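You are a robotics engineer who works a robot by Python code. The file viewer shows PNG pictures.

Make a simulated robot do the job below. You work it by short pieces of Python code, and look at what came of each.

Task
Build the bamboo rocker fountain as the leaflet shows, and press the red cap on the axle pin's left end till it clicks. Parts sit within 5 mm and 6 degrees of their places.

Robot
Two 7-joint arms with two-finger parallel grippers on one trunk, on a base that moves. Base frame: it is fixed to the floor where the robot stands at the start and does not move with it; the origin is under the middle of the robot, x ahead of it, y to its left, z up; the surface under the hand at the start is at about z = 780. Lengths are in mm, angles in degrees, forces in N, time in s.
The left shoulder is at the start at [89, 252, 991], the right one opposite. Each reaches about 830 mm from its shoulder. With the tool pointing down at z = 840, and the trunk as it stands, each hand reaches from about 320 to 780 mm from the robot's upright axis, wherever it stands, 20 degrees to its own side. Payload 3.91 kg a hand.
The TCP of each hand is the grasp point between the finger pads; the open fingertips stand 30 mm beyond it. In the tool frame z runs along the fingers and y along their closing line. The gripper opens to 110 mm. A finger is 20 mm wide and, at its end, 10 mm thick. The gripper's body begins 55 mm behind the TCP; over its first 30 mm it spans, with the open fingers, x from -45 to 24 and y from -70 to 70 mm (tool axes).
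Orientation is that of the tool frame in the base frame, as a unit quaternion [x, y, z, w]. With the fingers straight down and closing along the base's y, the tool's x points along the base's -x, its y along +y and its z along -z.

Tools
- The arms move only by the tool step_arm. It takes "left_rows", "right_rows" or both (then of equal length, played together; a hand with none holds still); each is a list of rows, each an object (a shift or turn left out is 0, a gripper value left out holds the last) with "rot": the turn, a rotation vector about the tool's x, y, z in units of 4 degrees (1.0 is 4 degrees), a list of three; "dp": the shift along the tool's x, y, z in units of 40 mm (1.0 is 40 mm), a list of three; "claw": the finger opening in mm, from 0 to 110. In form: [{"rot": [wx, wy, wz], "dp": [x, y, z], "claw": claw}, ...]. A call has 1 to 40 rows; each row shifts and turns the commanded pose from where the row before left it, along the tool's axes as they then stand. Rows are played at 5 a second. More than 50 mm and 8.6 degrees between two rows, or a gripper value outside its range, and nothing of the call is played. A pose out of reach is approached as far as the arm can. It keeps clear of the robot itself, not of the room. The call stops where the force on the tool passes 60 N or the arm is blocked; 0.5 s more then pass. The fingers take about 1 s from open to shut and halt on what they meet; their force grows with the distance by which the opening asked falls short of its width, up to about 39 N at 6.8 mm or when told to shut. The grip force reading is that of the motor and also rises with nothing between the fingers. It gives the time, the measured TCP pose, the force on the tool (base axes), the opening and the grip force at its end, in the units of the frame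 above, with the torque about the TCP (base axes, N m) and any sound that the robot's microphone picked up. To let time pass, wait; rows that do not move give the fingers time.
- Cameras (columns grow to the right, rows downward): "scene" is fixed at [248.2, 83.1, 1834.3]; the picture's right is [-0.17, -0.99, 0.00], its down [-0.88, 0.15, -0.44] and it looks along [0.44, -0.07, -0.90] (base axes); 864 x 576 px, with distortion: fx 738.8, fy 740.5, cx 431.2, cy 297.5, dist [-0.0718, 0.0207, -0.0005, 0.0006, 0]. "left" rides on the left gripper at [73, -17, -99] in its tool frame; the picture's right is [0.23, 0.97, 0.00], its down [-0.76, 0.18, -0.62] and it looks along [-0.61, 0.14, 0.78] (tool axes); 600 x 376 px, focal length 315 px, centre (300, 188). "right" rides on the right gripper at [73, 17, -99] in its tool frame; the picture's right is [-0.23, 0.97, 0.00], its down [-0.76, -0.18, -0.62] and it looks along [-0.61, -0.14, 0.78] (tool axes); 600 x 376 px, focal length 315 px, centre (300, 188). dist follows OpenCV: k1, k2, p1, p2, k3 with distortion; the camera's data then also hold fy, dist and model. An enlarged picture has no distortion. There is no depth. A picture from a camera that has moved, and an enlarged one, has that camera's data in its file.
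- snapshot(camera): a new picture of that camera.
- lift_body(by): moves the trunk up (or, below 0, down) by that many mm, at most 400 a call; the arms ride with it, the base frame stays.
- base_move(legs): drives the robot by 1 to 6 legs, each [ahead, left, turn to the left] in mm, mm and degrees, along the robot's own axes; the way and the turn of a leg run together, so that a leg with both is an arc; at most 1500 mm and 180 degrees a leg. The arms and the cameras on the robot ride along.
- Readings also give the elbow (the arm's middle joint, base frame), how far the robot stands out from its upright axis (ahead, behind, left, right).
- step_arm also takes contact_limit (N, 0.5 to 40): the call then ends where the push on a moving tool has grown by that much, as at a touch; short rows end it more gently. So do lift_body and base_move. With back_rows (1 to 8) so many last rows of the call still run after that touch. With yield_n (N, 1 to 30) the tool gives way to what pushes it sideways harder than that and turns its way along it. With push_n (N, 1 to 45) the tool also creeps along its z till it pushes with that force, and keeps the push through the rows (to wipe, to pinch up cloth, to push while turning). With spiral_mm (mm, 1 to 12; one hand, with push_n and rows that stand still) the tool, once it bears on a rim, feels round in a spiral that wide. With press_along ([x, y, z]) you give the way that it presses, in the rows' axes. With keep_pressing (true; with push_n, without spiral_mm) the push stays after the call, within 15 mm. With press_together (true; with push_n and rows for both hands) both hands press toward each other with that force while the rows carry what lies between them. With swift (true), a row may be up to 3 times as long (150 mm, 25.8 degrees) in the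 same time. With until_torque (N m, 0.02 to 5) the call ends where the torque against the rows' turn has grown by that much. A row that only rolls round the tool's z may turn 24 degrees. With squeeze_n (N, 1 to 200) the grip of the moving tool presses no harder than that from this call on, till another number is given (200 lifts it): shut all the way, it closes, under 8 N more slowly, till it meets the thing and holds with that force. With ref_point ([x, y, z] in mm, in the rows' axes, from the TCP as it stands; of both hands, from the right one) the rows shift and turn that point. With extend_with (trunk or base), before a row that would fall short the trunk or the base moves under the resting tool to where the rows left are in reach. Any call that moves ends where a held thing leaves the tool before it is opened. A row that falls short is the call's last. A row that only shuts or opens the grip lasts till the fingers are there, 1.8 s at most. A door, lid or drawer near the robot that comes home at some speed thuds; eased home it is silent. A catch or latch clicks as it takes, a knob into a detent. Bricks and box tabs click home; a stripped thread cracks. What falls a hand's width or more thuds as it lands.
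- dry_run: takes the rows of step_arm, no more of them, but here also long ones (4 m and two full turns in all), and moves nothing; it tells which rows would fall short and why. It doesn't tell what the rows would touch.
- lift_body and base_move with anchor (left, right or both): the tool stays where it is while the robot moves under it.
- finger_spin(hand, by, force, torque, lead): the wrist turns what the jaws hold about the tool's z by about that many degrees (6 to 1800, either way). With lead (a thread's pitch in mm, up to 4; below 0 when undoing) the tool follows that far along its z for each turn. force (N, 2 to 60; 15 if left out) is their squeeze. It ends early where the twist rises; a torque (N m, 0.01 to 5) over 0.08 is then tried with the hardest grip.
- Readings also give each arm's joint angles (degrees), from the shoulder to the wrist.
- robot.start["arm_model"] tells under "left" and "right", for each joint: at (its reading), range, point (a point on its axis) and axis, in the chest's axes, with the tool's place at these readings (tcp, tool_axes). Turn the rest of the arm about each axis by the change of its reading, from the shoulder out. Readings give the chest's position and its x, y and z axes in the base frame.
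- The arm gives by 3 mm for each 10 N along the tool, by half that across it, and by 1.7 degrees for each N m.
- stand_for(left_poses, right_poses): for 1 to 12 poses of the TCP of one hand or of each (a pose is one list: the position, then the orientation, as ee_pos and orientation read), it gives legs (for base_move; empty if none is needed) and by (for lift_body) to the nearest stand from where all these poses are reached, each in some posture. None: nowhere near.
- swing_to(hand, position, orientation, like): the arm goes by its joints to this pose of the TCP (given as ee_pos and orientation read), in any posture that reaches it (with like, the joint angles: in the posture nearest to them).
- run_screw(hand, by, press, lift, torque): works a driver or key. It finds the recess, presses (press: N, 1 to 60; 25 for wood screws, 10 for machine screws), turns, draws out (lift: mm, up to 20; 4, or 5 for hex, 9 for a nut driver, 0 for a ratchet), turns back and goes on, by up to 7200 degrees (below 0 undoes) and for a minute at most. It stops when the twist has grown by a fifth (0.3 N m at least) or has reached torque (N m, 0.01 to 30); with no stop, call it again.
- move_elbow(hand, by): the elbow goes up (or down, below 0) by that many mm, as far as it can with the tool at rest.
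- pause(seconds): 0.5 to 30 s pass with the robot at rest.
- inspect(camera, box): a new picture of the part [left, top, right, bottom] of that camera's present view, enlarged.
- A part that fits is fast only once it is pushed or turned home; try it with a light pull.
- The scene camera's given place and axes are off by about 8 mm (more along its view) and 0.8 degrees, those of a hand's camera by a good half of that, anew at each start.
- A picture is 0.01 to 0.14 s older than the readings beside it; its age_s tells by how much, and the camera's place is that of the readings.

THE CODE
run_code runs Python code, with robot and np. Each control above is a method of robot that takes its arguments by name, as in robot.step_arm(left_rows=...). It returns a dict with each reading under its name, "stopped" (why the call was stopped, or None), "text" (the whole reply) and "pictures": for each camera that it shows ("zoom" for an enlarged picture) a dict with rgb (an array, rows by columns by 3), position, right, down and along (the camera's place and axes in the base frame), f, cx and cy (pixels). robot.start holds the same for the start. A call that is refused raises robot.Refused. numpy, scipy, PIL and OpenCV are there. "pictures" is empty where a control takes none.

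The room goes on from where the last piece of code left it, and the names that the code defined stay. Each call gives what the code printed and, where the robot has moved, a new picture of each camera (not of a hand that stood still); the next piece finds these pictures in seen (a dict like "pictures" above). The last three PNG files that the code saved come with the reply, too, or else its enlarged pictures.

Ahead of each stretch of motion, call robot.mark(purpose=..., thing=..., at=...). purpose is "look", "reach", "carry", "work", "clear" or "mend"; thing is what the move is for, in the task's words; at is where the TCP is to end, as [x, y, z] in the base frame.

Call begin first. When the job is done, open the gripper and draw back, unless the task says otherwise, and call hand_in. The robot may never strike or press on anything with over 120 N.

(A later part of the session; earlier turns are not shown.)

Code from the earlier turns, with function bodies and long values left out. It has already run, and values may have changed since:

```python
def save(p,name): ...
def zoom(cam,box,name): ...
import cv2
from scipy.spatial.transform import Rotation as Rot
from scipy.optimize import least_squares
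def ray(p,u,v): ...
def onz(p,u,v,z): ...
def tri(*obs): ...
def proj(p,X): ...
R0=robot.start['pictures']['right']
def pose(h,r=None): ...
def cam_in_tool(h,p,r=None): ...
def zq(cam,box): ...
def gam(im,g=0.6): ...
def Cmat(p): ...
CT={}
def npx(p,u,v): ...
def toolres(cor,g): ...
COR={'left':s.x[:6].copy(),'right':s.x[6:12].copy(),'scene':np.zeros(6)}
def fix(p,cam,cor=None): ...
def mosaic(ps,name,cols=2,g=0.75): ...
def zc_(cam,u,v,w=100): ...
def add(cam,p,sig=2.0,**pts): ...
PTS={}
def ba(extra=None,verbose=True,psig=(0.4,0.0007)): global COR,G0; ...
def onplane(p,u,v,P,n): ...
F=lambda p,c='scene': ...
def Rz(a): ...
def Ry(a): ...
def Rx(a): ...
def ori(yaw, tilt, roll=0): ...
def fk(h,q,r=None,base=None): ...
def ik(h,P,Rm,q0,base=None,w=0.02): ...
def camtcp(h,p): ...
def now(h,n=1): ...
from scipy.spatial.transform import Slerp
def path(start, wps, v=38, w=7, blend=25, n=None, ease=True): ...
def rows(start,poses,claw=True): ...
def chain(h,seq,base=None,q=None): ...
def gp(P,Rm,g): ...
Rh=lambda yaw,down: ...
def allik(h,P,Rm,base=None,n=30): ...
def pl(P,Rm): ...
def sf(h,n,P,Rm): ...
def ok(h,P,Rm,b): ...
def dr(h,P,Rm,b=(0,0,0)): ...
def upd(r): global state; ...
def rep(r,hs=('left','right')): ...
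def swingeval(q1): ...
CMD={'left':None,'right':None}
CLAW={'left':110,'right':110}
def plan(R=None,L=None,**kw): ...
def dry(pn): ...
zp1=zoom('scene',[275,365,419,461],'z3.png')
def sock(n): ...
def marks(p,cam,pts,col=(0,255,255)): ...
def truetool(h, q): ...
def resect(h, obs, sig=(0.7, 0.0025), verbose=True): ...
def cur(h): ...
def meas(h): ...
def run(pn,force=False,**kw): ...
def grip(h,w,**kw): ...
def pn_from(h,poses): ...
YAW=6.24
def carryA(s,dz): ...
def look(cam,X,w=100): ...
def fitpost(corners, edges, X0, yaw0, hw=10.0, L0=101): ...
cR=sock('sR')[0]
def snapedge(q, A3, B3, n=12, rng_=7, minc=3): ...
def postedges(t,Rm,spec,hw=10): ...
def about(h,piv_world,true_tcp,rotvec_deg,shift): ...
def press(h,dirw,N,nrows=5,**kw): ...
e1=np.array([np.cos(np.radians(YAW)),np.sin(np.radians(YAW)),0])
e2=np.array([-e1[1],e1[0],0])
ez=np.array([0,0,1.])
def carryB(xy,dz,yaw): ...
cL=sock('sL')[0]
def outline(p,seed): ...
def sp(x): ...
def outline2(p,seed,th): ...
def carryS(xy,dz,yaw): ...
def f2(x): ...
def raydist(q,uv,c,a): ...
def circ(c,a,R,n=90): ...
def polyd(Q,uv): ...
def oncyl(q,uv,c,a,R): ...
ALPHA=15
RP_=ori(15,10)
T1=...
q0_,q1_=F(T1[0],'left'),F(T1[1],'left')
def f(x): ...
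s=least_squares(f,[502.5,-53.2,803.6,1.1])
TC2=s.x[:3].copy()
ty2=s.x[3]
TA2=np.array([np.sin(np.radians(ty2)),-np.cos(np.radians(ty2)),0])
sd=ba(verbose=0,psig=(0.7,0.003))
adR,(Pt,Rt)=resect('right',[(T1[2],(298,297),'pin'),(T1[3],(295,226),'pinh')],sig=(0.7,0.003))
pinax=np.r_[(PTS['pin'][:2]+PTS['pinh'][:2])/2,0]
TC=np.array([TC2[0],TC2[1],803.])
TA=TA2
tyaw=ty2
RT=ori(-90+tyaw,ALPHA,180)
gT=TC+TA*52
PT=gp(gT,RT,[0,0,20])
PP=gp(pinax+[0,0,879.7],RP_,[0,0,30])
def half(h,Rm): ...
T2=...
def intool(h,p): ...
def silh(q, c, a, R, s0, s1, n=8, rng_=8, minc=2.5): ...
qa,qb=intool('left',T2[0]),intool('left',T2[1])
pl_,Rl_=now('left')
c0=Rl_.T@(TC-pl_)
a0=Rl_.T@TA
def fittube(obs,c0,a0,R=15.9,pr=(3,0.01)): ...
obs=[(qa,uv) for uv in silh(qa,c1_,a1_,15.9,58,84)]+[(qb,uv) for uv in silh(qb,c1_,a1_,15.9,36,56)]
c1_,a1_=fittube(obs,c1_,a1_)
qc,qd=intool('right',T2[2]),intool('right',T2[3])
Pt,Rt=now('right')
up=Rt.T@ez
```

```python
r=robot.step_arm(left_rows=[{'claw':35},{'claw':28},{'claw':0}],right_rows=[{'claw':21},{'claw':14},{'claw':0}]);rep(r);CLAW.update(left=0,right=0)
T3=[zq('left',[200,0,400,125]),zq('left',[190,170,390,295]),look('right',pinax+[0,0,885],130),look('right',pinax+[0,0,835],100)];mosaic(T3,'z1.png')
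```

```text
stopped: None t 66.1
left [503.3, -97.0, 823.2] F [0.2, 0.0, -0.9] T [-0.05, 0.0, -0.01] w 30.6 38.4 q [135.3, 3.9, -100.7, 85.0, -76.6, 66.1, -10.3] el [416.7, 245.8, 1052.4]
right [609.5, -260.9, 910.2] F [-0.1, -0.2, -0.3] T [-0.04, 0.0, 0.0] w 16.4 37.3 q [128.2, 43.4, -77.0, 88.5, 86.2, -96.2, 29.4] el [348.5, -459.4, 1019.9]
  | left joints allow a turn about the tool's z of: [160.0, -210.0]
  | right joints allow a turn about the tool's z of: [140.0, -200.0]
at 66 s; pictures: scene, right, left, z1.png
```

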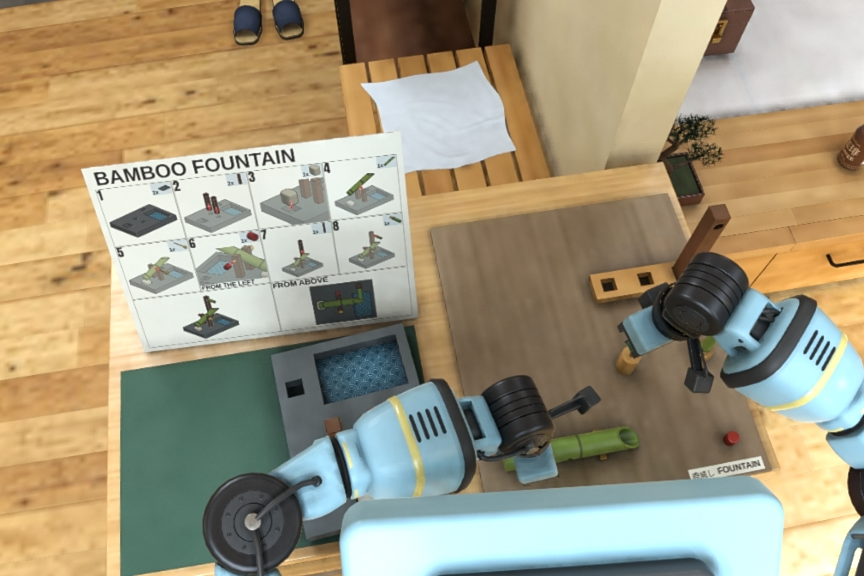

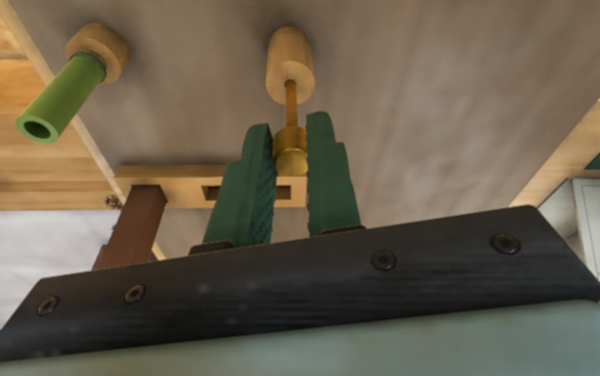

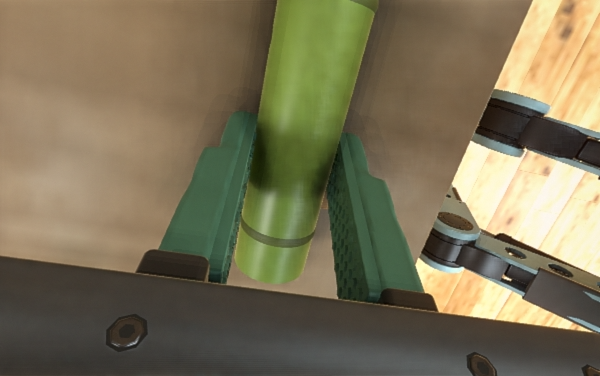

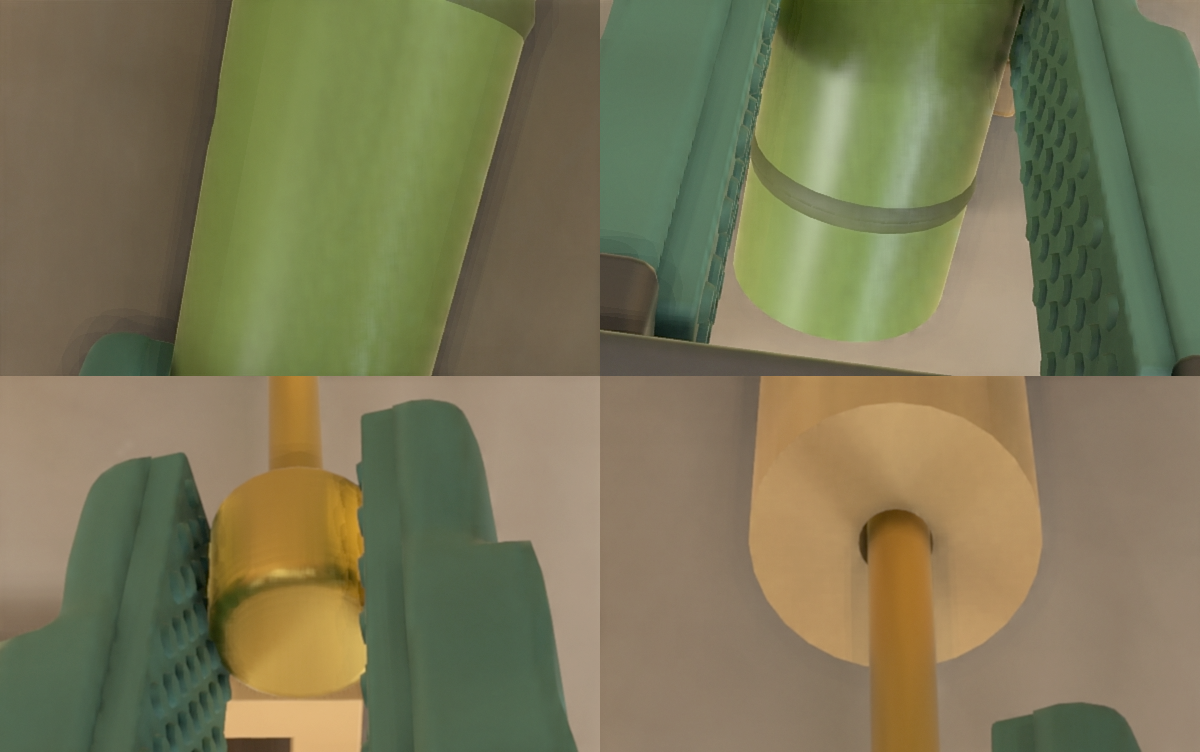

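```python
qa,qb=intool('left',T3[0]),intool('left',T3[1])
obs=[(qa,uv) for uv in silh(qa,c1_,a1_,15.9,60,84,rng_=10)+silh(qa,c1_,a1_,15.9,96,102,n=3,rng_=10)]+[(qb,uv) for uv in silh(qb,c1_,a1_,15.9,3,14,n=4,rng_=10)]
cT,aT=fittube(obs,c1_,a1_)
def fe(x): 
    Q=proj(qb,circ(cT+aT*x[0],aT,15.9));return [polyd(Q,uv) for uv in [(250,342),(180,322),(320,324)]]
s0=least_squares(fe,[-2.]);cT=cT+aT*s0.x[0];print('end shift',s0.x,s0.fun)
print('notch',(oncyl(qa,(217,103),cT,aT,15.9)-cT)@aT,(oncyl(qa,(488,160),cT,aT,15.9)-cT)@aT)
hT=cT+aT*90;print('hole in tool',hT,aT,np.degrees(np.arcsin(aT[2])))
ZH=879.4;mid=np.r_[((cL+cR)/2)[:2],ZH]
yT=np.array([0,1.,0]);yT-=aT*(aT@yT);yT/=np.linalg.norm(yT);FT=np.stack([aT,yT,np.cross(aT,yT)],1)
def tubepose(H,yaw,pitch):
    a=Rz(yaw)@Ry(-pitch)@[1,0,0];y=Rz(yaw)@[0,-1,0];W=np.stack([a,y,np.cross(a,y)],1);Rm=W@FT.T
    return np.array(H,float)-Rm@hT,Rm
pl_,Rl_=meas('left');CMD['left']=(pl_,half('left',Rl_));H0=pl_+Rl_@hT;print(H0,np.degrees(Rot.from_matrix(tubepose(H0,-90+tyaw,0)[1]@Rl_.T).as_rotvec()))
WL=[(pl_+[0,0,35],CMD['left'][1]),tubepose([520,-70,910],-65,6),tubepose([553,70,945],-18,15),tubepose(mid+[0,0,52],YAW,19),tubepose(mid+[0,0,36],YAW,19)]
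P,Rm=CMD['right']
pn=plan(R=[(P+[0,0,70],Rm)],L=WL,blend=18)
dry(plan(L=WL+[tubepose(mid,YAW,19)],blend=18))
robot.mark(purpose='carry',thing='bamboo tube',at=tubepose(mid,YAW,19)[0].tolist())
r=run(pn)
```

```text
tube [-0.19  0.1 ] [ 0.01 -0.29] rms 0.21754337895621728
end shift [-0.59] [0.88 0.13 1.17]
notch 89.8009745580309 90.69227105110454
hole in tool [38.43  0.07 31.71] [0.96 0.   0.27] 15.418125923332216
[ 503.68 -142.36  803.11] [-0.28 -0.2   0.09]
dry: 19 rows; every row is in reach
dry: 18 rows; every row is in reach
stopped: None t 70.1
right [610.6, -262.4, 979.5] F [-0.3, -0.5, -0.1] T [0.02, 0.02, 0.0] w 16.5 37.4 q [135.0, 40.3, -73.4, 82.9, 89.2, -104.4, 27.8] el [357.3, -446.2, 1044.8]
left [513.1, 132.1, 921.1] F [1.1, 0.8, -0.4] T [0.02, 0.03, -0.03] w 30.6 38.1 q [149.2, 36.0, -99.2, 124.1, -106.4, 85.9, 95.5] el [355.0, 424.4, 1100.8]
  | left joints allow a turn about the tool's z of: [270.0, -80.0]
  | right joints allow a turn about the tool's z of: [140.0, -200.0]
right at [ 609.62 -262.43  979.09] err [-1.39 -0.15 -0.15] [-0.21  0.05  0.02]
left at [513.05 132.46 921.29] err [ 0.36 -1.2   1.45] [-0.04 -0.02  0.2 ]
at 70 s; pictures: scene, right, left
```

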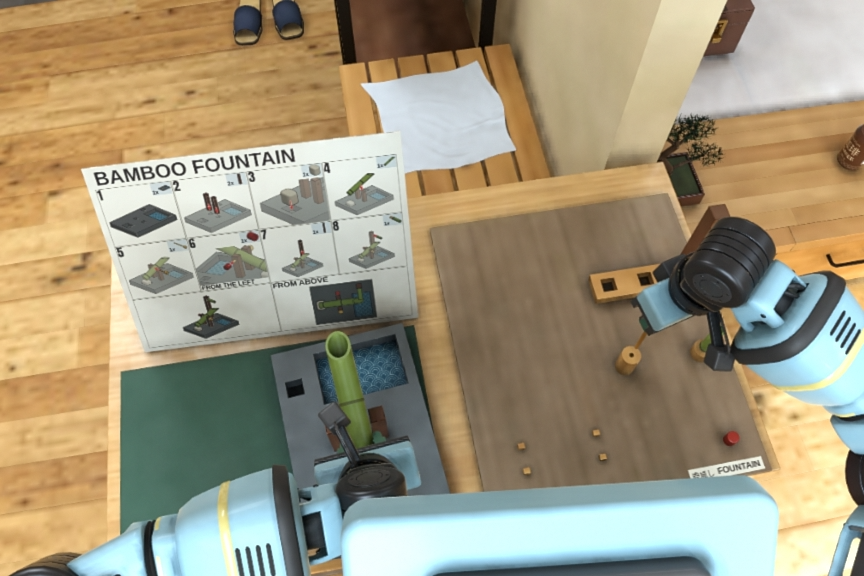

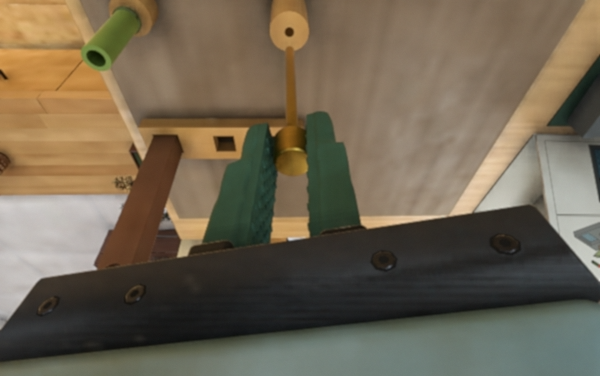

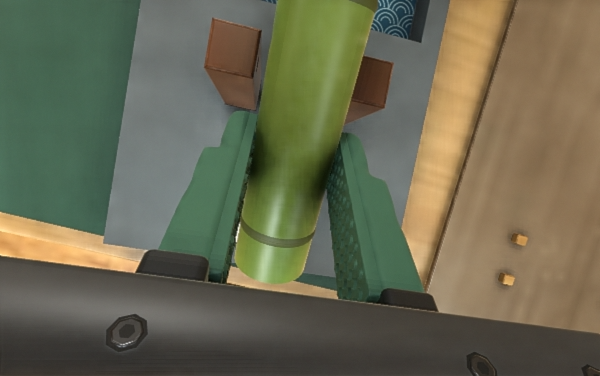

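```python
U=[zq('right',[240,25,340,88]),zq('right',[230,105,350,180]),zq('left',[180,10,300,85]),zq('left',[315,45,435,120])];mosaic(U,'z1.png')
Us=zc_('scene',640,342,72);save(Us,'z2.png')
Ut=zc_('scene',352,385,170);save(Ut,'z3.png')
```

```text
at 70 s; pictures: z1.png, z2.png, z3.png
```

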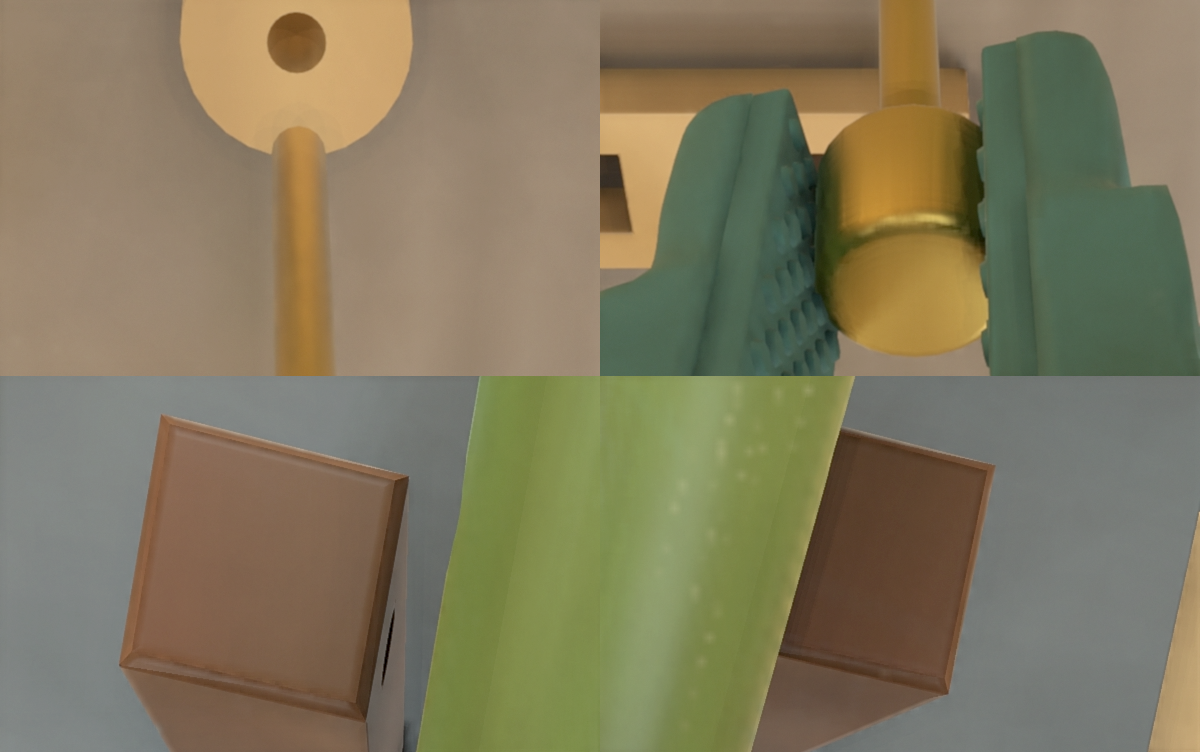

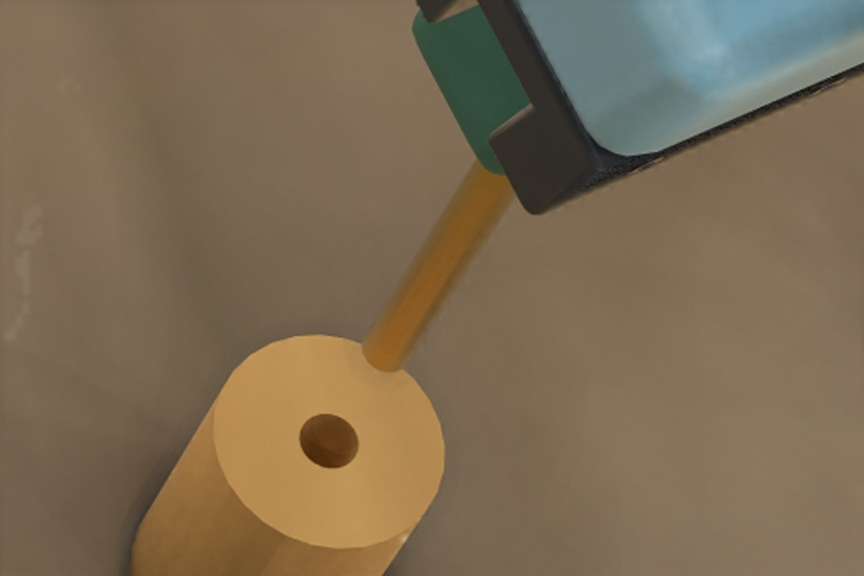

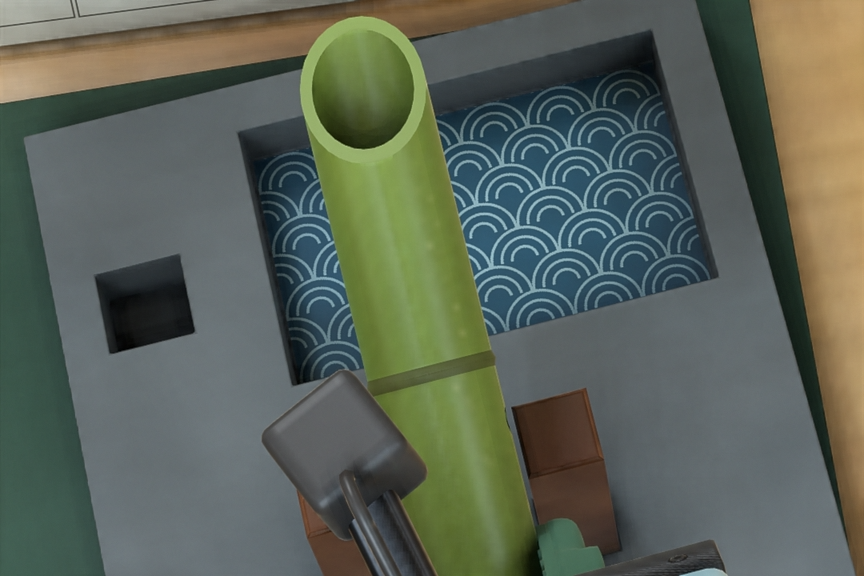

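```python
print('scene hole',proj(F(Us),PTS['pinh']))
adR,(Pt,Rt)=resect('right',[(U[0],(296,42),'pinh')],sig=(0.7,0.002))
tipW,e=tri((adR(U[0]),298,142),(F(Us),383,356));print(tipW,e,'tip in tool',Rt.T@(tipW-Pt))
qa,qb=intool('right',U[0]),intool('right',U[1])
hd0=np.array([-5.75,0,15.5]);d0=np.array([np.sin(np.radians(10)),0,np.cos(np.radians(10))])
def pinfit(qa,qb,hd0,d0,tip,Lp):
    obs=[(qb,uv) for uv in silh(qb,hd0,d0,3,27,38,n=5,rng_=10,minc=1.5)]+[(qa,uv) for uv in silh(qa,hd0,d0,3,65,100,n=8,rng_=10,minc=1.2)]
    def m(x): d=d0+[x[3],x[4],0];return hd0+x[:3],d/np.linalg.norm(d)
    def f(x):
        h,d=m(x);Q=proj(qb,circ(h+d*14,d,9));Q2=proj(qb,circ(h+d*1.0,d,8.7))
        return np.r_[[(abs(raydist(q,uv,h,d))-3)/0.1 for q,uv in obs],polyd(Q,(312,104))/2,polyd(Q,(250,122))/2,polyd(Q2,(312,357))/3,(proj(qa,h+d*Lp)[0]-tip)/2.5,x[:3]/[1.5,1,0.7],x[3:]/0.03]
    s=least_squares(f,np.zeros(5),x_scale='jac',loss='soft_l1');print(len(obs),s.x[:3],np.degrees(s.x[3:]),s.fun[-10:]);return m(s.x)
LP=np.linalg.norm(Rt.T@(tipW-Pt)-hd0);print('length',LP)
hd,dP=pinfit(qa,qb,hd0,d0,(298,142),LP);tipT=hd+dP*LP;print(hd,dP,tipT,np.degrees(np.arctan2(dP[0],dP[2])))
# posts' tops seen from the left hand
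ZT=890.3
def topc(c): return [c+[0,0,ZT-c[2]]+e1*a*10+e2*b*10 for a,b in ((1,1),(1,-1),(-1,-1),(-1,1))]
tL,tR=topc(cL),topc(cR)
adL,(Pl,Rl)=resect('left',[(U[2],(161,38),tL[0]),(U[2],(409,101),tL[1]),(U[2],(365,343),tL[2]),(U[2],(119,290),tL[3]),(U[3],(395,89),tR[1]),(U[3],(348,319),tR[2])],sig=(0.8,0.003))
Hh=Pl+Rl@hT-mid;print('hole off (e1,e2,z)',Hh@e1,Hh@e2,Hh[2],'axis',np.degrees(np.arcsin(Rl@aT@e2)),'roll',np.degrees(np.arcsin((Rl@yT)[2])))
print('B inner hole',onplane(adL(U[2]),389,271,cL-e2*10,e2)-cL)
```

```text
scene hole [[330.42 441.76]]
resect [0.32 0.75 0.38] [-0.1   0.04  0.01] res px [0.3 0.7]
[ 616.25 -261.01  856.84] [0.1, 0.1] tip in tool [ 14.54  -0.26 121.63]
length 108.05687587934067
26 [ 0.85 -0.41  0.79] [0.14 0.07] [ 0.4   0.42  3.94  0.32  1.04  0.57 -0.41  1.12  0.08  0.04]
[-4.9  -0.41 16.29] [0.18 0.   0.98] [ 14.11  -0.28 122.66] 10.133905896112092
resect [0.74 0.25 1.9 ] [-0.1  -0.02  0.18] res px [ 0.7 -0.3  0.5 -1.   0.8  1.9  0.5 -1.3 -1.1  1.  -1.1 -0.2]
hole off (e1,e2,z) -0.1908998977487764 -1.861605869543848 35.80627073838764 axis 0.07086212548989246 roll 0.03515050417479754
B inner hole [ 1.45 -9.9  65.76]
at 70 s; pictures: none, as the robot has not moved
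```

```python
ZH=876.9;mid[2]=ZH;Hr=np.r_[(cR-e2*10)[:2],ZH]
def pinpose(tip,d=None,dT=None,tT=None):
    d=e2 if d is None else d;dT=dP if dT is None else dT;tT=tipT if tT is None else tT
    y=np.array([0,1.,0]);y-=dT*(dT@y);y/=np.linalg.norm(y);Fp=np.stack([np.cross(y,dT),y,dT],1)
    yw=np.cross(d,ez);yw/=np.linalg.norm(yw);W=np.stack([np.cross(yw,d),yw,d],1);Rm=W@Fp.T
    return np.array(tip,float)-Rm@tT,Rm
def worldcam(h,P,Rm,p):
    q=intool(h,p);q['position']=P+Rm@q['position']
    for k in ('right','down','along'): q[k]=Rm@q[k]
    return q
Ht=Pl+Rl@hT-e2*16
for back,up_ in ((25,25),(20,32),(15,40),(15,0)):
    P_,R_=pinpose(Hr-e2*back+ez*up_);print(back,up_,proj(worldcam('right',P_,R_,R0),np.array([Hr,Ht,Hr-e2*back+ez*up_])).round().tolist())
tgt=pinpose(Hr-e2*18+ez*32)
CMD['right']=(Pt,half('right',Rt));P,Rm=CMD['right']
Rmid=Slerp([0,1],Rot.from_matrix([Rm,tgt[1]]))(0.6).as_matrix()
WR=[(np.array([597,-150,975.]),Rmid),tgt]
ps=path(cur('right'),WR,blend=30);print([np.round(p+R_@tipT).tolist() for p,R_,c in ps])
pn=plan(R=WR,blend=30);dry(pn)
dry(plan(R=WR+[pinpose(Hr-e2*8),pinpose(Hr+e2*92)],blend=30));chain('right',[('a',*tgt),('b',*pinpose(Hr+e2*92))])
```

```text
25 25 [[297.0, 65.0], [284.0, 3.0], [290.0, 49.0]]
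20 32 [[299.0, 77.0], [287.0, 15.0], [290.0, 49.0]]
15 40 [[302.0, 89.0], [289.0, 29.0], [290.0, 49.0]]
15 0 [[290.0, 39.0], [275.0, -33.0], [290.0, 49.0]]
[[615.0, -257.0, 856.0], [608.0, -248.0, 856.0], [599.0, -231.0, 856.0], [590.0, -214.0, 858.0], [581.0, -196.0, 860.0], [573.0, -178.0, 863.0], [566.0, -159.0, 868.0], [560.0, -141.0, 873.0], [556.0, -122.0, 879.0], [552.0, -104.0, 886.0], [549.0, -86.0, 893.0], [548.0, -68.0, 900.0], [547.0, -48.0, 904.0], [547.0, -26.0, 905.0], [549.0, -5.0, 906.0], [551.0, 15.0, 907.0], [554.0, 34.0, 908.0], [559.0, 53.0, 909.0], [564.0, 69.0, 909.0], [567.0, 79.0, 909.0], [568.0, 83.0, 909.0]]
dry: 21 rows; every row is in reach
dry: 24 rows; every row is in reach
right a [103.  33. -61.  84. 138. -57. 112.] err 0.0 elbow [ 364. -413.  894.]
right b [103.  21. -67.  81. 132. -47. 114.] err 0.0 elbow [ 388. -346.  879.]
at 70 s; pictures: scene
```

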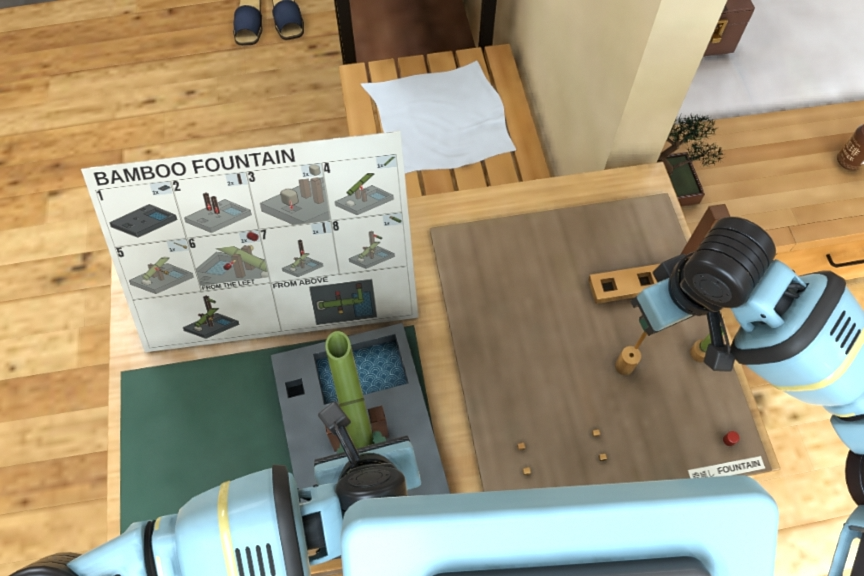

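```python
PHI=17.5
CMD['left']=(Pl,half('left',Rl))
tgt=pinpose(Hr-e2*18+ez*22-e1*6)
WR=[(np.array([597,-150,975.]),Rmid),tgt]
robot.mark(purpose='carry',thing='axle pin',at=pinpose(Hr+e2*92)[0].tolist())
r=run(plan(R=WR,L=[tubepose(mid+[0,0,31],YAW,18.5),tubepose(mid+[0,0,21],YAW,PHI)],blend=30))
V=[look('right',Hr+ez*10,100),look('right',Hr+ez*8+e1*10,200),zq('left',[170,0,300,82]),zq('left',[315,30,445,112])];mosaic(V,'z1.png')
```

```text
dry: 21 rows; every row is in reach
stopped: None t 74.7
right [577.9, -38.5, 907.1] F [0.6, -0.3, -1.3] T [-0.06, -0.02, -0.02] w 16.5 37.7 q [104.4, 34.7, -64.8, 85.3, 140.5, -55.0, 110.5] el [362.6, -418.3, 895.1]
left [514.1, 134.5, 906.0] F [-0.4, -0.1, -0.4] T [0.0, 0.01, 0.01] w 30.6 38.8 q [148.9, 36.2, -101.1, 124.3, -106.8, 84.6, 95.7] el [357.3, 426.3, 1098.4]
  | left joints allow a turn about the tool's z of: [270.0, -80.0]
  | right joints allow a turn about the tool's z of: [70.0, -300.0]
right at [577.35 -38.57 907.73] err [1.27 2.   1.14] [-0.23 -0.01 -0.03]
left at [513.9  134.88 904.91] err [1.08 1.2  1.27] [ 0.26 -0.38  0.12]
at 75 s; pictures: scene, right, left, z1.png
```

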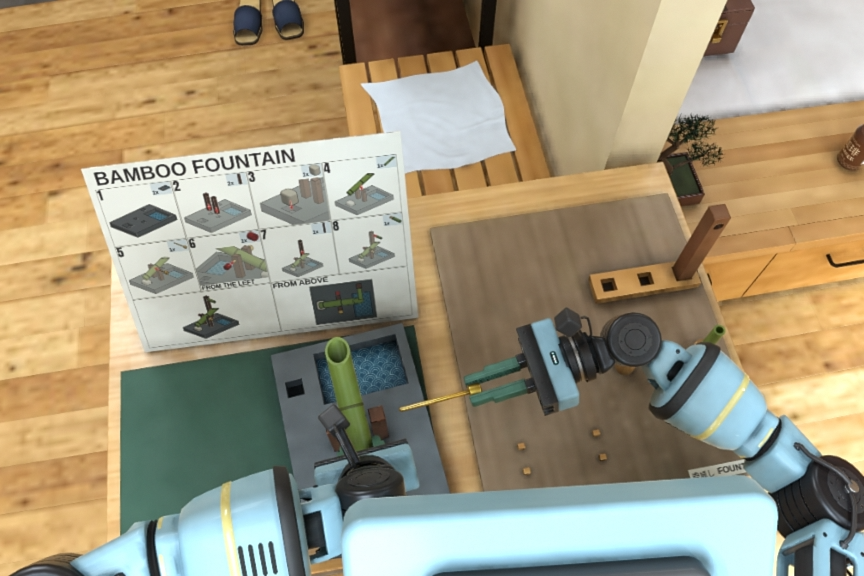

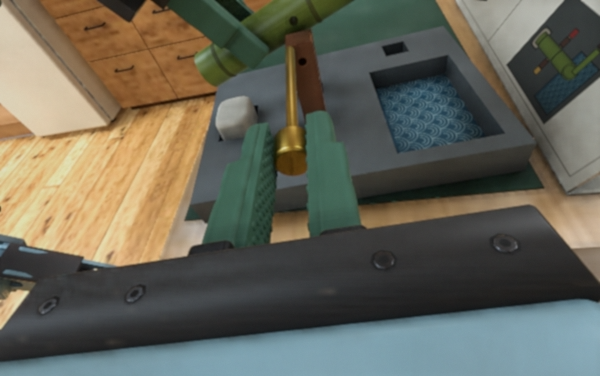

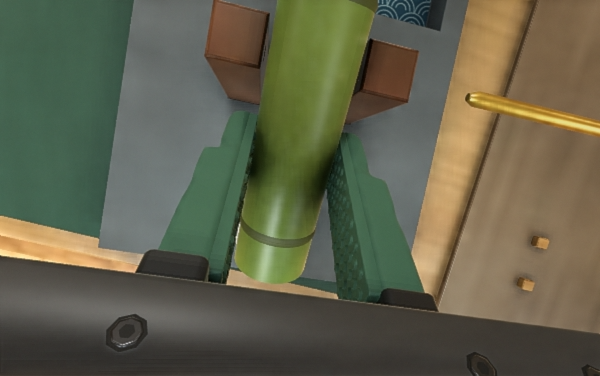

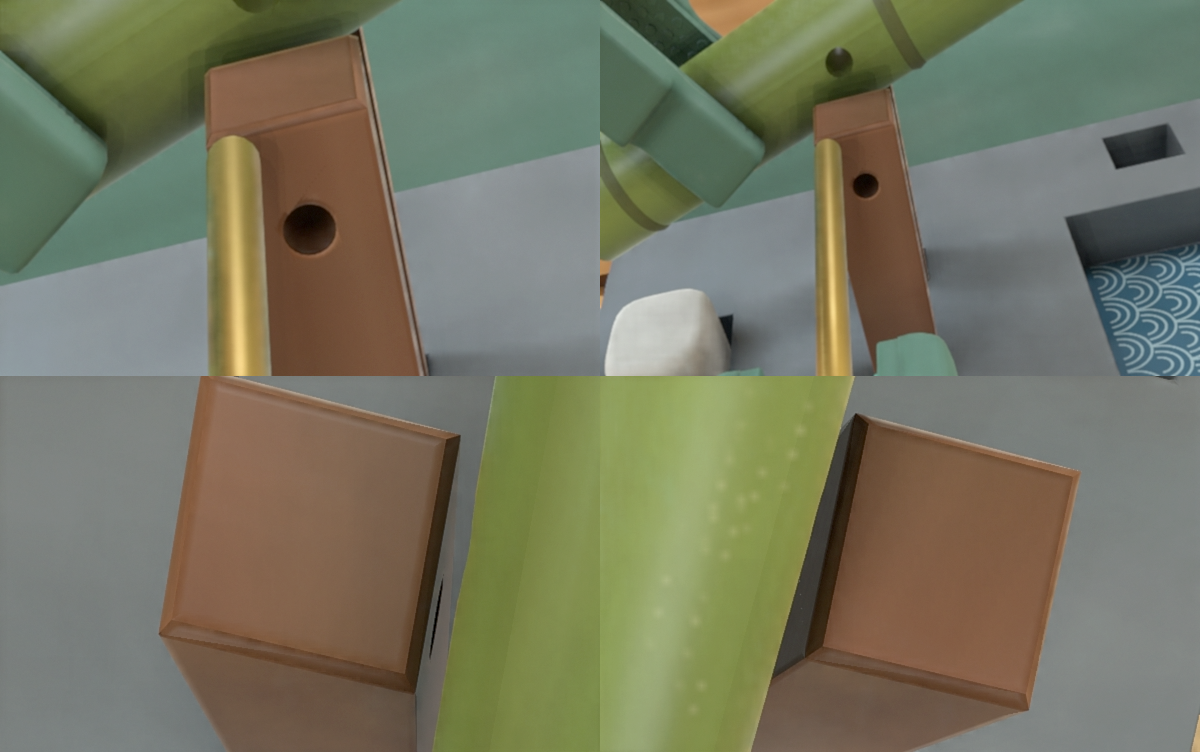

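```python
V2=[zq('right',[250,5,350,68]),zq('right',[355,30,465,99]),zq('left',[455,70,600,161]),zq('right',[375,100,535,200])];mosaic(V2,'z1.png')
Vs=zc_('scene',415,410,144);save(Vs,'z2.png')
```

```text
at 75 s; pictures: z1.png, z2.png
```

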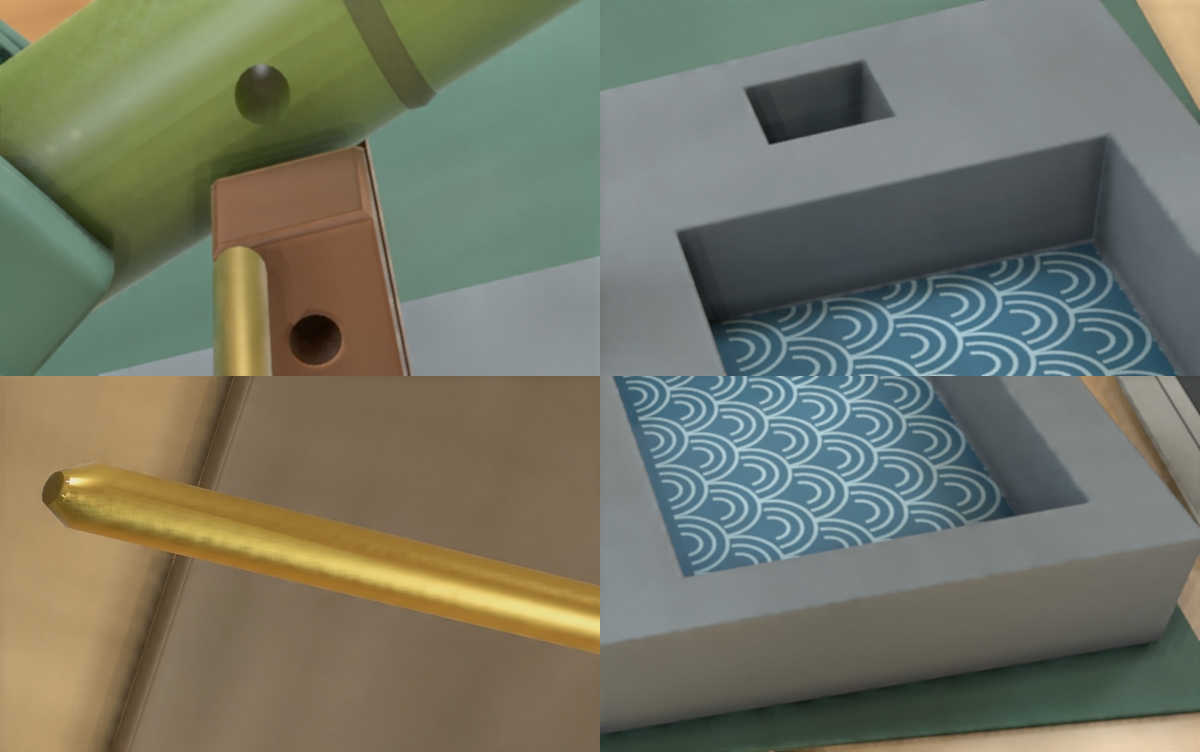

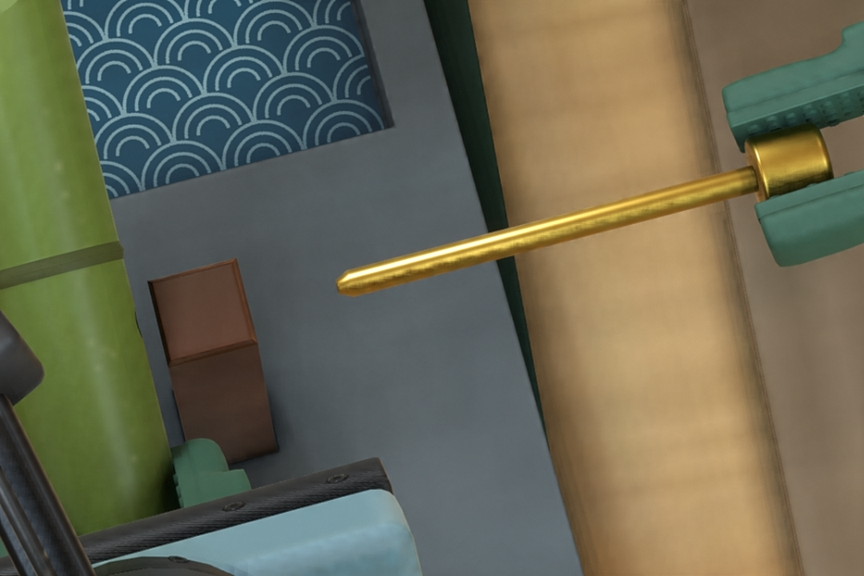

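```python
ZT=890.5;tL,tR=topc(cL),topc(cR)
PTS['pnr']=onz(F(zp1),802,108,cR[2])
Sq=F(Vs);print('scene top',[np.round(onz(Sq,*uv,ZT)-t,2) for uv,t in zip([(148,282),(237,258),(169,367),(258,344)],[tR[0],tR[1],tR[3],tR[2]])],'pnr',onz(Sq,396,127,cR[2])-PTS['pnr'])
adL,(Pl,Rl)=resect('left',[(V[2],(461,59),tL[1]),(V[2],(416,317),tL[2]),(V[2],(159,258),tL[3]),(V[3],(255,37),tR[0]),(V[3],(480,96),tR[1]),(V[3],(429,335),tR[2]),(V[3],(205,282),tR[3])],sig=(1.0,0.003))
adR,(Pt,Rt)=resect('right',[(V2[1],(143,88),'sTnl'),(V2[1],(264,60),'sTfl'),(V2[1],(294,116),'sTfr'),(V2[1],(170,143),'sTnr'),(V2[1],(77,231),'pnl'),(V2[3],(84,200),'pnr'),(V2[0],(316,339),Hr),(V2[0],(374,216),tR[1])],sig=(1.0,0.004))
E3=np.stack([e1,e2,ez])
Hh=Pl+Rl@hT;print('tube hole by left',E3@(Hh-mid),'axis yaw',np.degrees(np.arcsin(Rl@aT@e2)),'roll',np.degrees(np.arcsin((Rl@yT)[2])),'pitch',np.degrees(np.arcsin((Rl@aT)[2])))
Hv=onplane(adR(V2[0]),262,94,Hh-e2*15.6,e2);print('tube hole by right',E3@(Hv-mid),'post hole',E3@(onplane(adR(V2[0]),316,339,Hr,e2)-Hr))
print('dia',np.linalg.norm(onplane(adR(V2[0]),235,97,Hh-e2*15.6,e2)-onplane(adR(V2[0]),290,91,Hh-e2*15.6,e2)),np.linalg.norm(onplane(adR(V2[0]),290,342,Hr,e2)-onplane(adR(V2[0]),342,336,Hr,e2)))
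tipW,e=tri((adL(V2[2]),53,113),(Sq,338,286),(adR(V2[0]),239,256));print('tip',E3@(tipW-Hr),e,'by hand',E3@(Pt+Rt@tipT-Hr),'dir',np.degrees(E3@Rt@dP))
print('tip in tool',Rt.T@(tipW-Pt),tipT)
obs=[(adL(V2[2]),uv) for uv in silh(adL(V2[2]),tipW,-Rt@dP,3,6,40,rng_=12)]+[(Sq,uv) for uv in silh(Sq,tipW,-Rt@dP,3,6,88,n=14,rng_=8)]+[(adR(V[0]),uv) for uv in silh(adR(V[0]),tipW,-Rt@dP,3,8,40,rng_=8)]+[(adR(V[1]),uv) for uv in silh(adR(V[1]),tipW,-Rt@dP,3,40,75,rng_=6)]
def f(x):
    c=tipW+x[0]*e1+x[1]*ez;a=e2+x[2]*e1+x[3]*ez;a/=np.linalg.norm(a);return [(abs(raydist(q,uv,c,a))-3)/0.1 for q,uv in obs]
s=least_squares(f,np.zeros(4),loss='soft_l1',x_scale='jac');print(len(obs),s.x[:2],np.degrees(s.x[2:]),np.abs(s.fun).mean())
```

```text
scene top [array([ 0.35, -0.1 ,  0.  ]), array([ 0.61, -0.02,  0.  ]), array([ 0.59, -0.2 ,  0.  ]), array([0.56, 0.08, 0.  ])] pnr [-0.18 -0.26  0.  ]
resect [ 0.37  1.19 -0.28] [-0.07 -0.03  0.16] res px [ 0.5 -0.7 -0.3 -0.3 -0.1 -0.6 -0.2  0.9  0.4 -0.1 -0.2  0.  -0.   1.3]
resect [-0.09  2.9   1.01] [-0.14  0.26 -0.24] res px [ 0.9 -1.5 -0.6 -0.8  2.1 -0.  -0.4  0.8 -1.3 -2.2 -0.3 -0.2 -0.2  2.5 -0.   1.3]
tube hole by left [-0.11  0.97 21.97] axis yaw -0.06006325376407145 roll -0.16099095812045247 pitch 17.889482487822956
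tube hole by right [ -1.46 -14.63  20.96] post hole [ 0.1  -0.    0.31]
dia 6.975353757797949 6.572732375549648
tip [ -4.66 -19.21  21.53] [0.6, 0.8, 0.3] by hand [ -5.29 -17.96  20.12] dir [-0.01 57.29 -0.34]
tip in tool [ 15.26   0.36 121.18] [ 14.11  -0.28 122.66]
76 [-0.37 -0.01] [-0.24 -0.9 ] 3.3163340603987064
at 75 s; pictures: none, as the robot has not moved
```

```python
V3=[zq('right',[185,0,325,88]),zq('right',[235,0,365,81]),zq('left',[200,0,400,125]),zq('left',[190,170,390,295])]
Vt=zc_('scene',348,385,150)
cW=Pl+Rl@cT;aW=Rl@aT
def tube_obs(cW,aW,R=15.9):
    o=[]
    for q,segs,rg in ((adR(V3[0]),[(2,16),(23,36)],14),(adR(V3[1]),[(66,82),(110,135)],14),(adL(V3[2]),[(62,84),(96,101)],8),(adL(V3[3]),[(3,14)],8),(F(Vt),[(110,155)],8)):
        for s0,s1 in segs: o+=[(q,uv) for uv in silh(q,cW,aW,R,s0,s1,n=6,rng_=rg,minc=1.5)]
    return o
obs=tube_obs(cW,aW);nW=np.cross(aW,e2)
def m(x):
    a=aW+x[2]*e2+x[3]*nW;a/=np.linalg.norm(a);return cW+aW*90+x[0]*e2+x[1]*nW-a*90,a
def f(x):
    c,a=m(x);return [(abs(raydist(q,uv,c,a))-x[4])/0.1 for q,uv in obs]
s=least_squares(f,[0,0,0,0,15.9],loss='cauchy',x_scale='jac');print(nW,s.x[:2],np.degrees(s.x[2:4]),s.x[4]);print(np.round(s.fun).astype(int))
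c2,a2=m(s.x);X=oncyl(adR(V2[0]),(262,94),c2,a2,s.x[4]-0.2)-c2;print('hole along',X@a2,'roll',np.degrees(np.arcsin(X@nW/15.7)),E3@(c2+a2*(X@a2)-mid))
ims=[]
for p in V3:
    im=gam(p['rgb'],0.75).copy()
    for q,uv in obs:
        if q['rgb'] is p['rgb']: cv2.circle(im,(int(uv[0]),int(uv[1])),2,(255,0,255),-1)
    ims.append(im)
mosaic(ims,'z1.png',g=1);save(Vt,'z2.png')
```

```text
[-0.31 -0.03  0.95] [-0.06 -0.63] [0.16 0.68] 15.983369480803608
[  0   0   0   0   0   2  -6  -5  -6  -6  -6  -6  10  -1  -1  -1  -1   0   0 -23 -29 -23  -6  -4  -6   0   0   0   0   0   0   0   0   0   0   1   1   0   0
   0   0   0   0   0   0   0   0   0   0   0   0   0   0   0   0   0   9   3   6   8   7   5   0   0   1   0  -3  -1  12   7   0   0   0   1]
hole along 88.42956153744633 roll 4.534585378143673 [-1.41  0.91 20.87]
at 75 s; pictures: z1.png, z2.png
```

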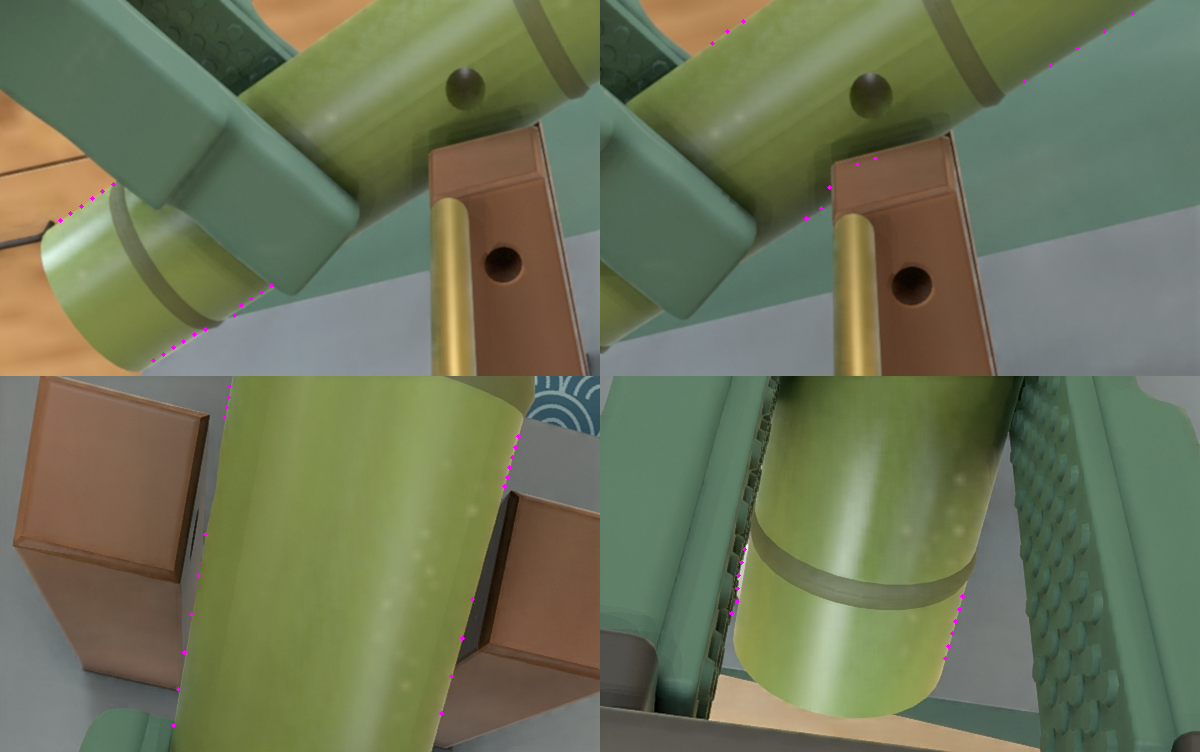

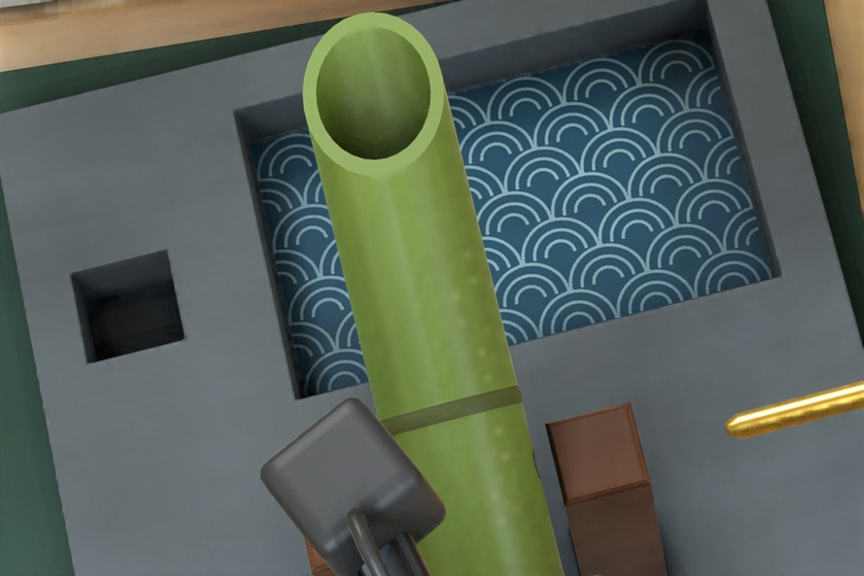

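```python
tipW,e=tri((adL(V2[2]),53,113),(Sq,338,286),(adR(V2[0]),239,263));print('tip',E3@(tipW-Hr),e)
Vh=zq('right',[230,105,350,180])
dW=Rt@dP
obs=[(adL(V2[2]),uv) for uv in [(110,90),(350,148),(590,206),(100,160),(350,218),(590,275)]]+[(Sq,uv) for uv in [(360,268),(550,217),(745,167),(365,294),(555,243),(748,193)]]+[(adR(V[0]),uv) for uv in [(208,200),(262,200),(209,370),(271,370)]]+[(adR(Vh),uv) for uv in [(279,10),(338,10),(281,90),(342,90)]]
def m(x):
    a=e2+x[2]*e1+x[3]*ez;return tipW+x[0]*e1+x[1]*ez,a/np.linalg.norm(a)
def f(x):
    c,a=m(x);return [(abs(raydist(q,uv,c,a))-3)/(0.1 if q['position'][2]<1500 else 0.4) for q,uv in obs]
s=least_squares(f,np.zeros(4),loss='soft_l1',x_scale='jac');print(s.x[:2],np.degrees(s.x[2:]),np.round(s.fun,1))
tipF,dF=m(s.x);print('tip',E3@(tipF-Hr),'in tool',Rt.T@(tipF-Pt),Rt.T@dF,np.degrees(np.arcsin((Rt.T@dF)[:2])))
# the mouth's slant tells the roll, too
qm=F(Vt);n2=np.cross(a2,e2);n2/=np.linalg.norm(n2);y2=np.cross(n2,a2)
def fm(x):
    t=np.linspace(0,2*np.pi,120);Q=c2+a2*x[0]+x[3]*(np.cos(t)[:,None]*n2+np.sin(t)[:,None]*y2)-a2*(x[3]*x[1]*np.cos(t-x[2]))[:,None]+y2*x[4]
    Q=proj(qm,Q);return [polyd(Q,uv) for uv in [(372,27),(430,95),(378,159),(317,97),(333,48),(412,45),(416,139),(336,141)]]
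s=least_squares(fm,[177,1.1,0.01,12.5,0]);print(s.x,np.degrees(s.x[2]),s.fun)
```

```text
tip [ -4.61 -19.39  21.  ] [0.4, 0.9, 0.5]
[-0.41  0.08] [-0.1  -0.38] [-0.4 -0.6 -0.9 -0.5 -0.5  0.7  1.9  2.6  2.2 -2.8 -3.5 -3.2 -1.4 -1.1 -0.3 -1.   1.1  0.7 -0.   0.4]
tip [ -5.02 -19.39  21.08] in tool [ 14.79  -0.   121.07] [ 0.18 -0.    0.98] [10.1  -0.02]
[179.16   1.26   0.03  12.74  -0.05] 1.540979097096105 [0.29 0.49 0.17 0.62 0.57 0.11 0.5  0.29]
at 75 s; pictures: 494_zoom.png
```

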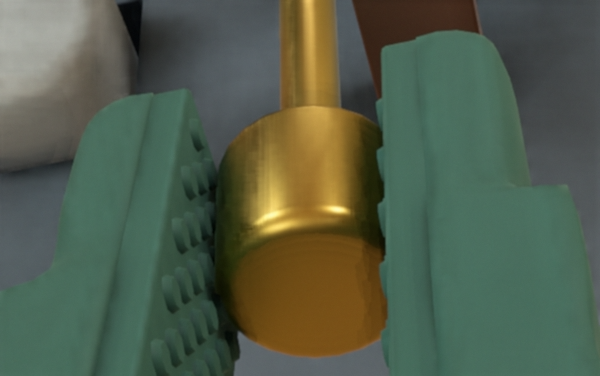

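```python
tipT=Rt.T@(tipF-Pt);dP=Rt.T@dF
hT=Rl.T@(c2+a2*88.4-Pl);aT=Rl.T@a2;cT=Rl.T@(c2-Pl)
PL1,RL1=about('left',c2+a2*88.4,Pl,a2*0.5,E3.T@[1.5,-0.9,-20.6])
PR1,RR1=about('right',tipF,Pt,e1*0.35,E3.T@[5.1,15.4,-20.8])
robot.mark(purpose='carry',thing='bamboo tube',at=PL1.tolist())
r=run(plan(R=[(PR1-e2*5+ez*2,RR1),(PR1,RR1)],L=[(PL1+ez*14,RL1),(PL1,RL1)],v=7,blend=4))
V=[look('right',Hr+ez*8,100),zq('right',[185,15,325,103]),zq('left',[160,0,300,88]),zq('left',[345,25,505,125])];mosaic(V,'z1.png')
Vs=zc_('scene',390,420,100);save(Vs,'z2.png')
```

```text
dry: 7 rows; every row is in reach
stopped: None t 76.6
right [580.7, -25.1, 885.6] F [0.7, 0.7, 0.0] T [-0.02, 0.03, 0.0] w 16.5 38.0 q [102.2, 32.2, -65.0, 83.2, 139.5, -54.3, 108.0] el [366.3, -405.4, 884.8]
left [514.4, 132.4, 884.3] F [0.8, -0.5, -0.5] T [0.0, 0.04, -0.03] w 30.6 39.0 q [146.5, 35.7, -102.4, 124.8, -110.0, 83.9, 97.4] el [359.2, 421.1, 1086.8]
  | left joints allow a turn about the tool's z of: [270.0, -80.0]
  | right joints allow a turn about the tool's z of: [80.0, -290.0]
right at [580.43 -24.94 885.2 ] err [ 0.95 -0.19  0.15] [-0.15 -0.13  0.  ]
left at [514.   132.8  884.15] err [-0.43  0.05  1.11] [-0.14 -0.5   0.04]
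at 77 s; pictures: scene, right, left, z1.png, z2.png
```

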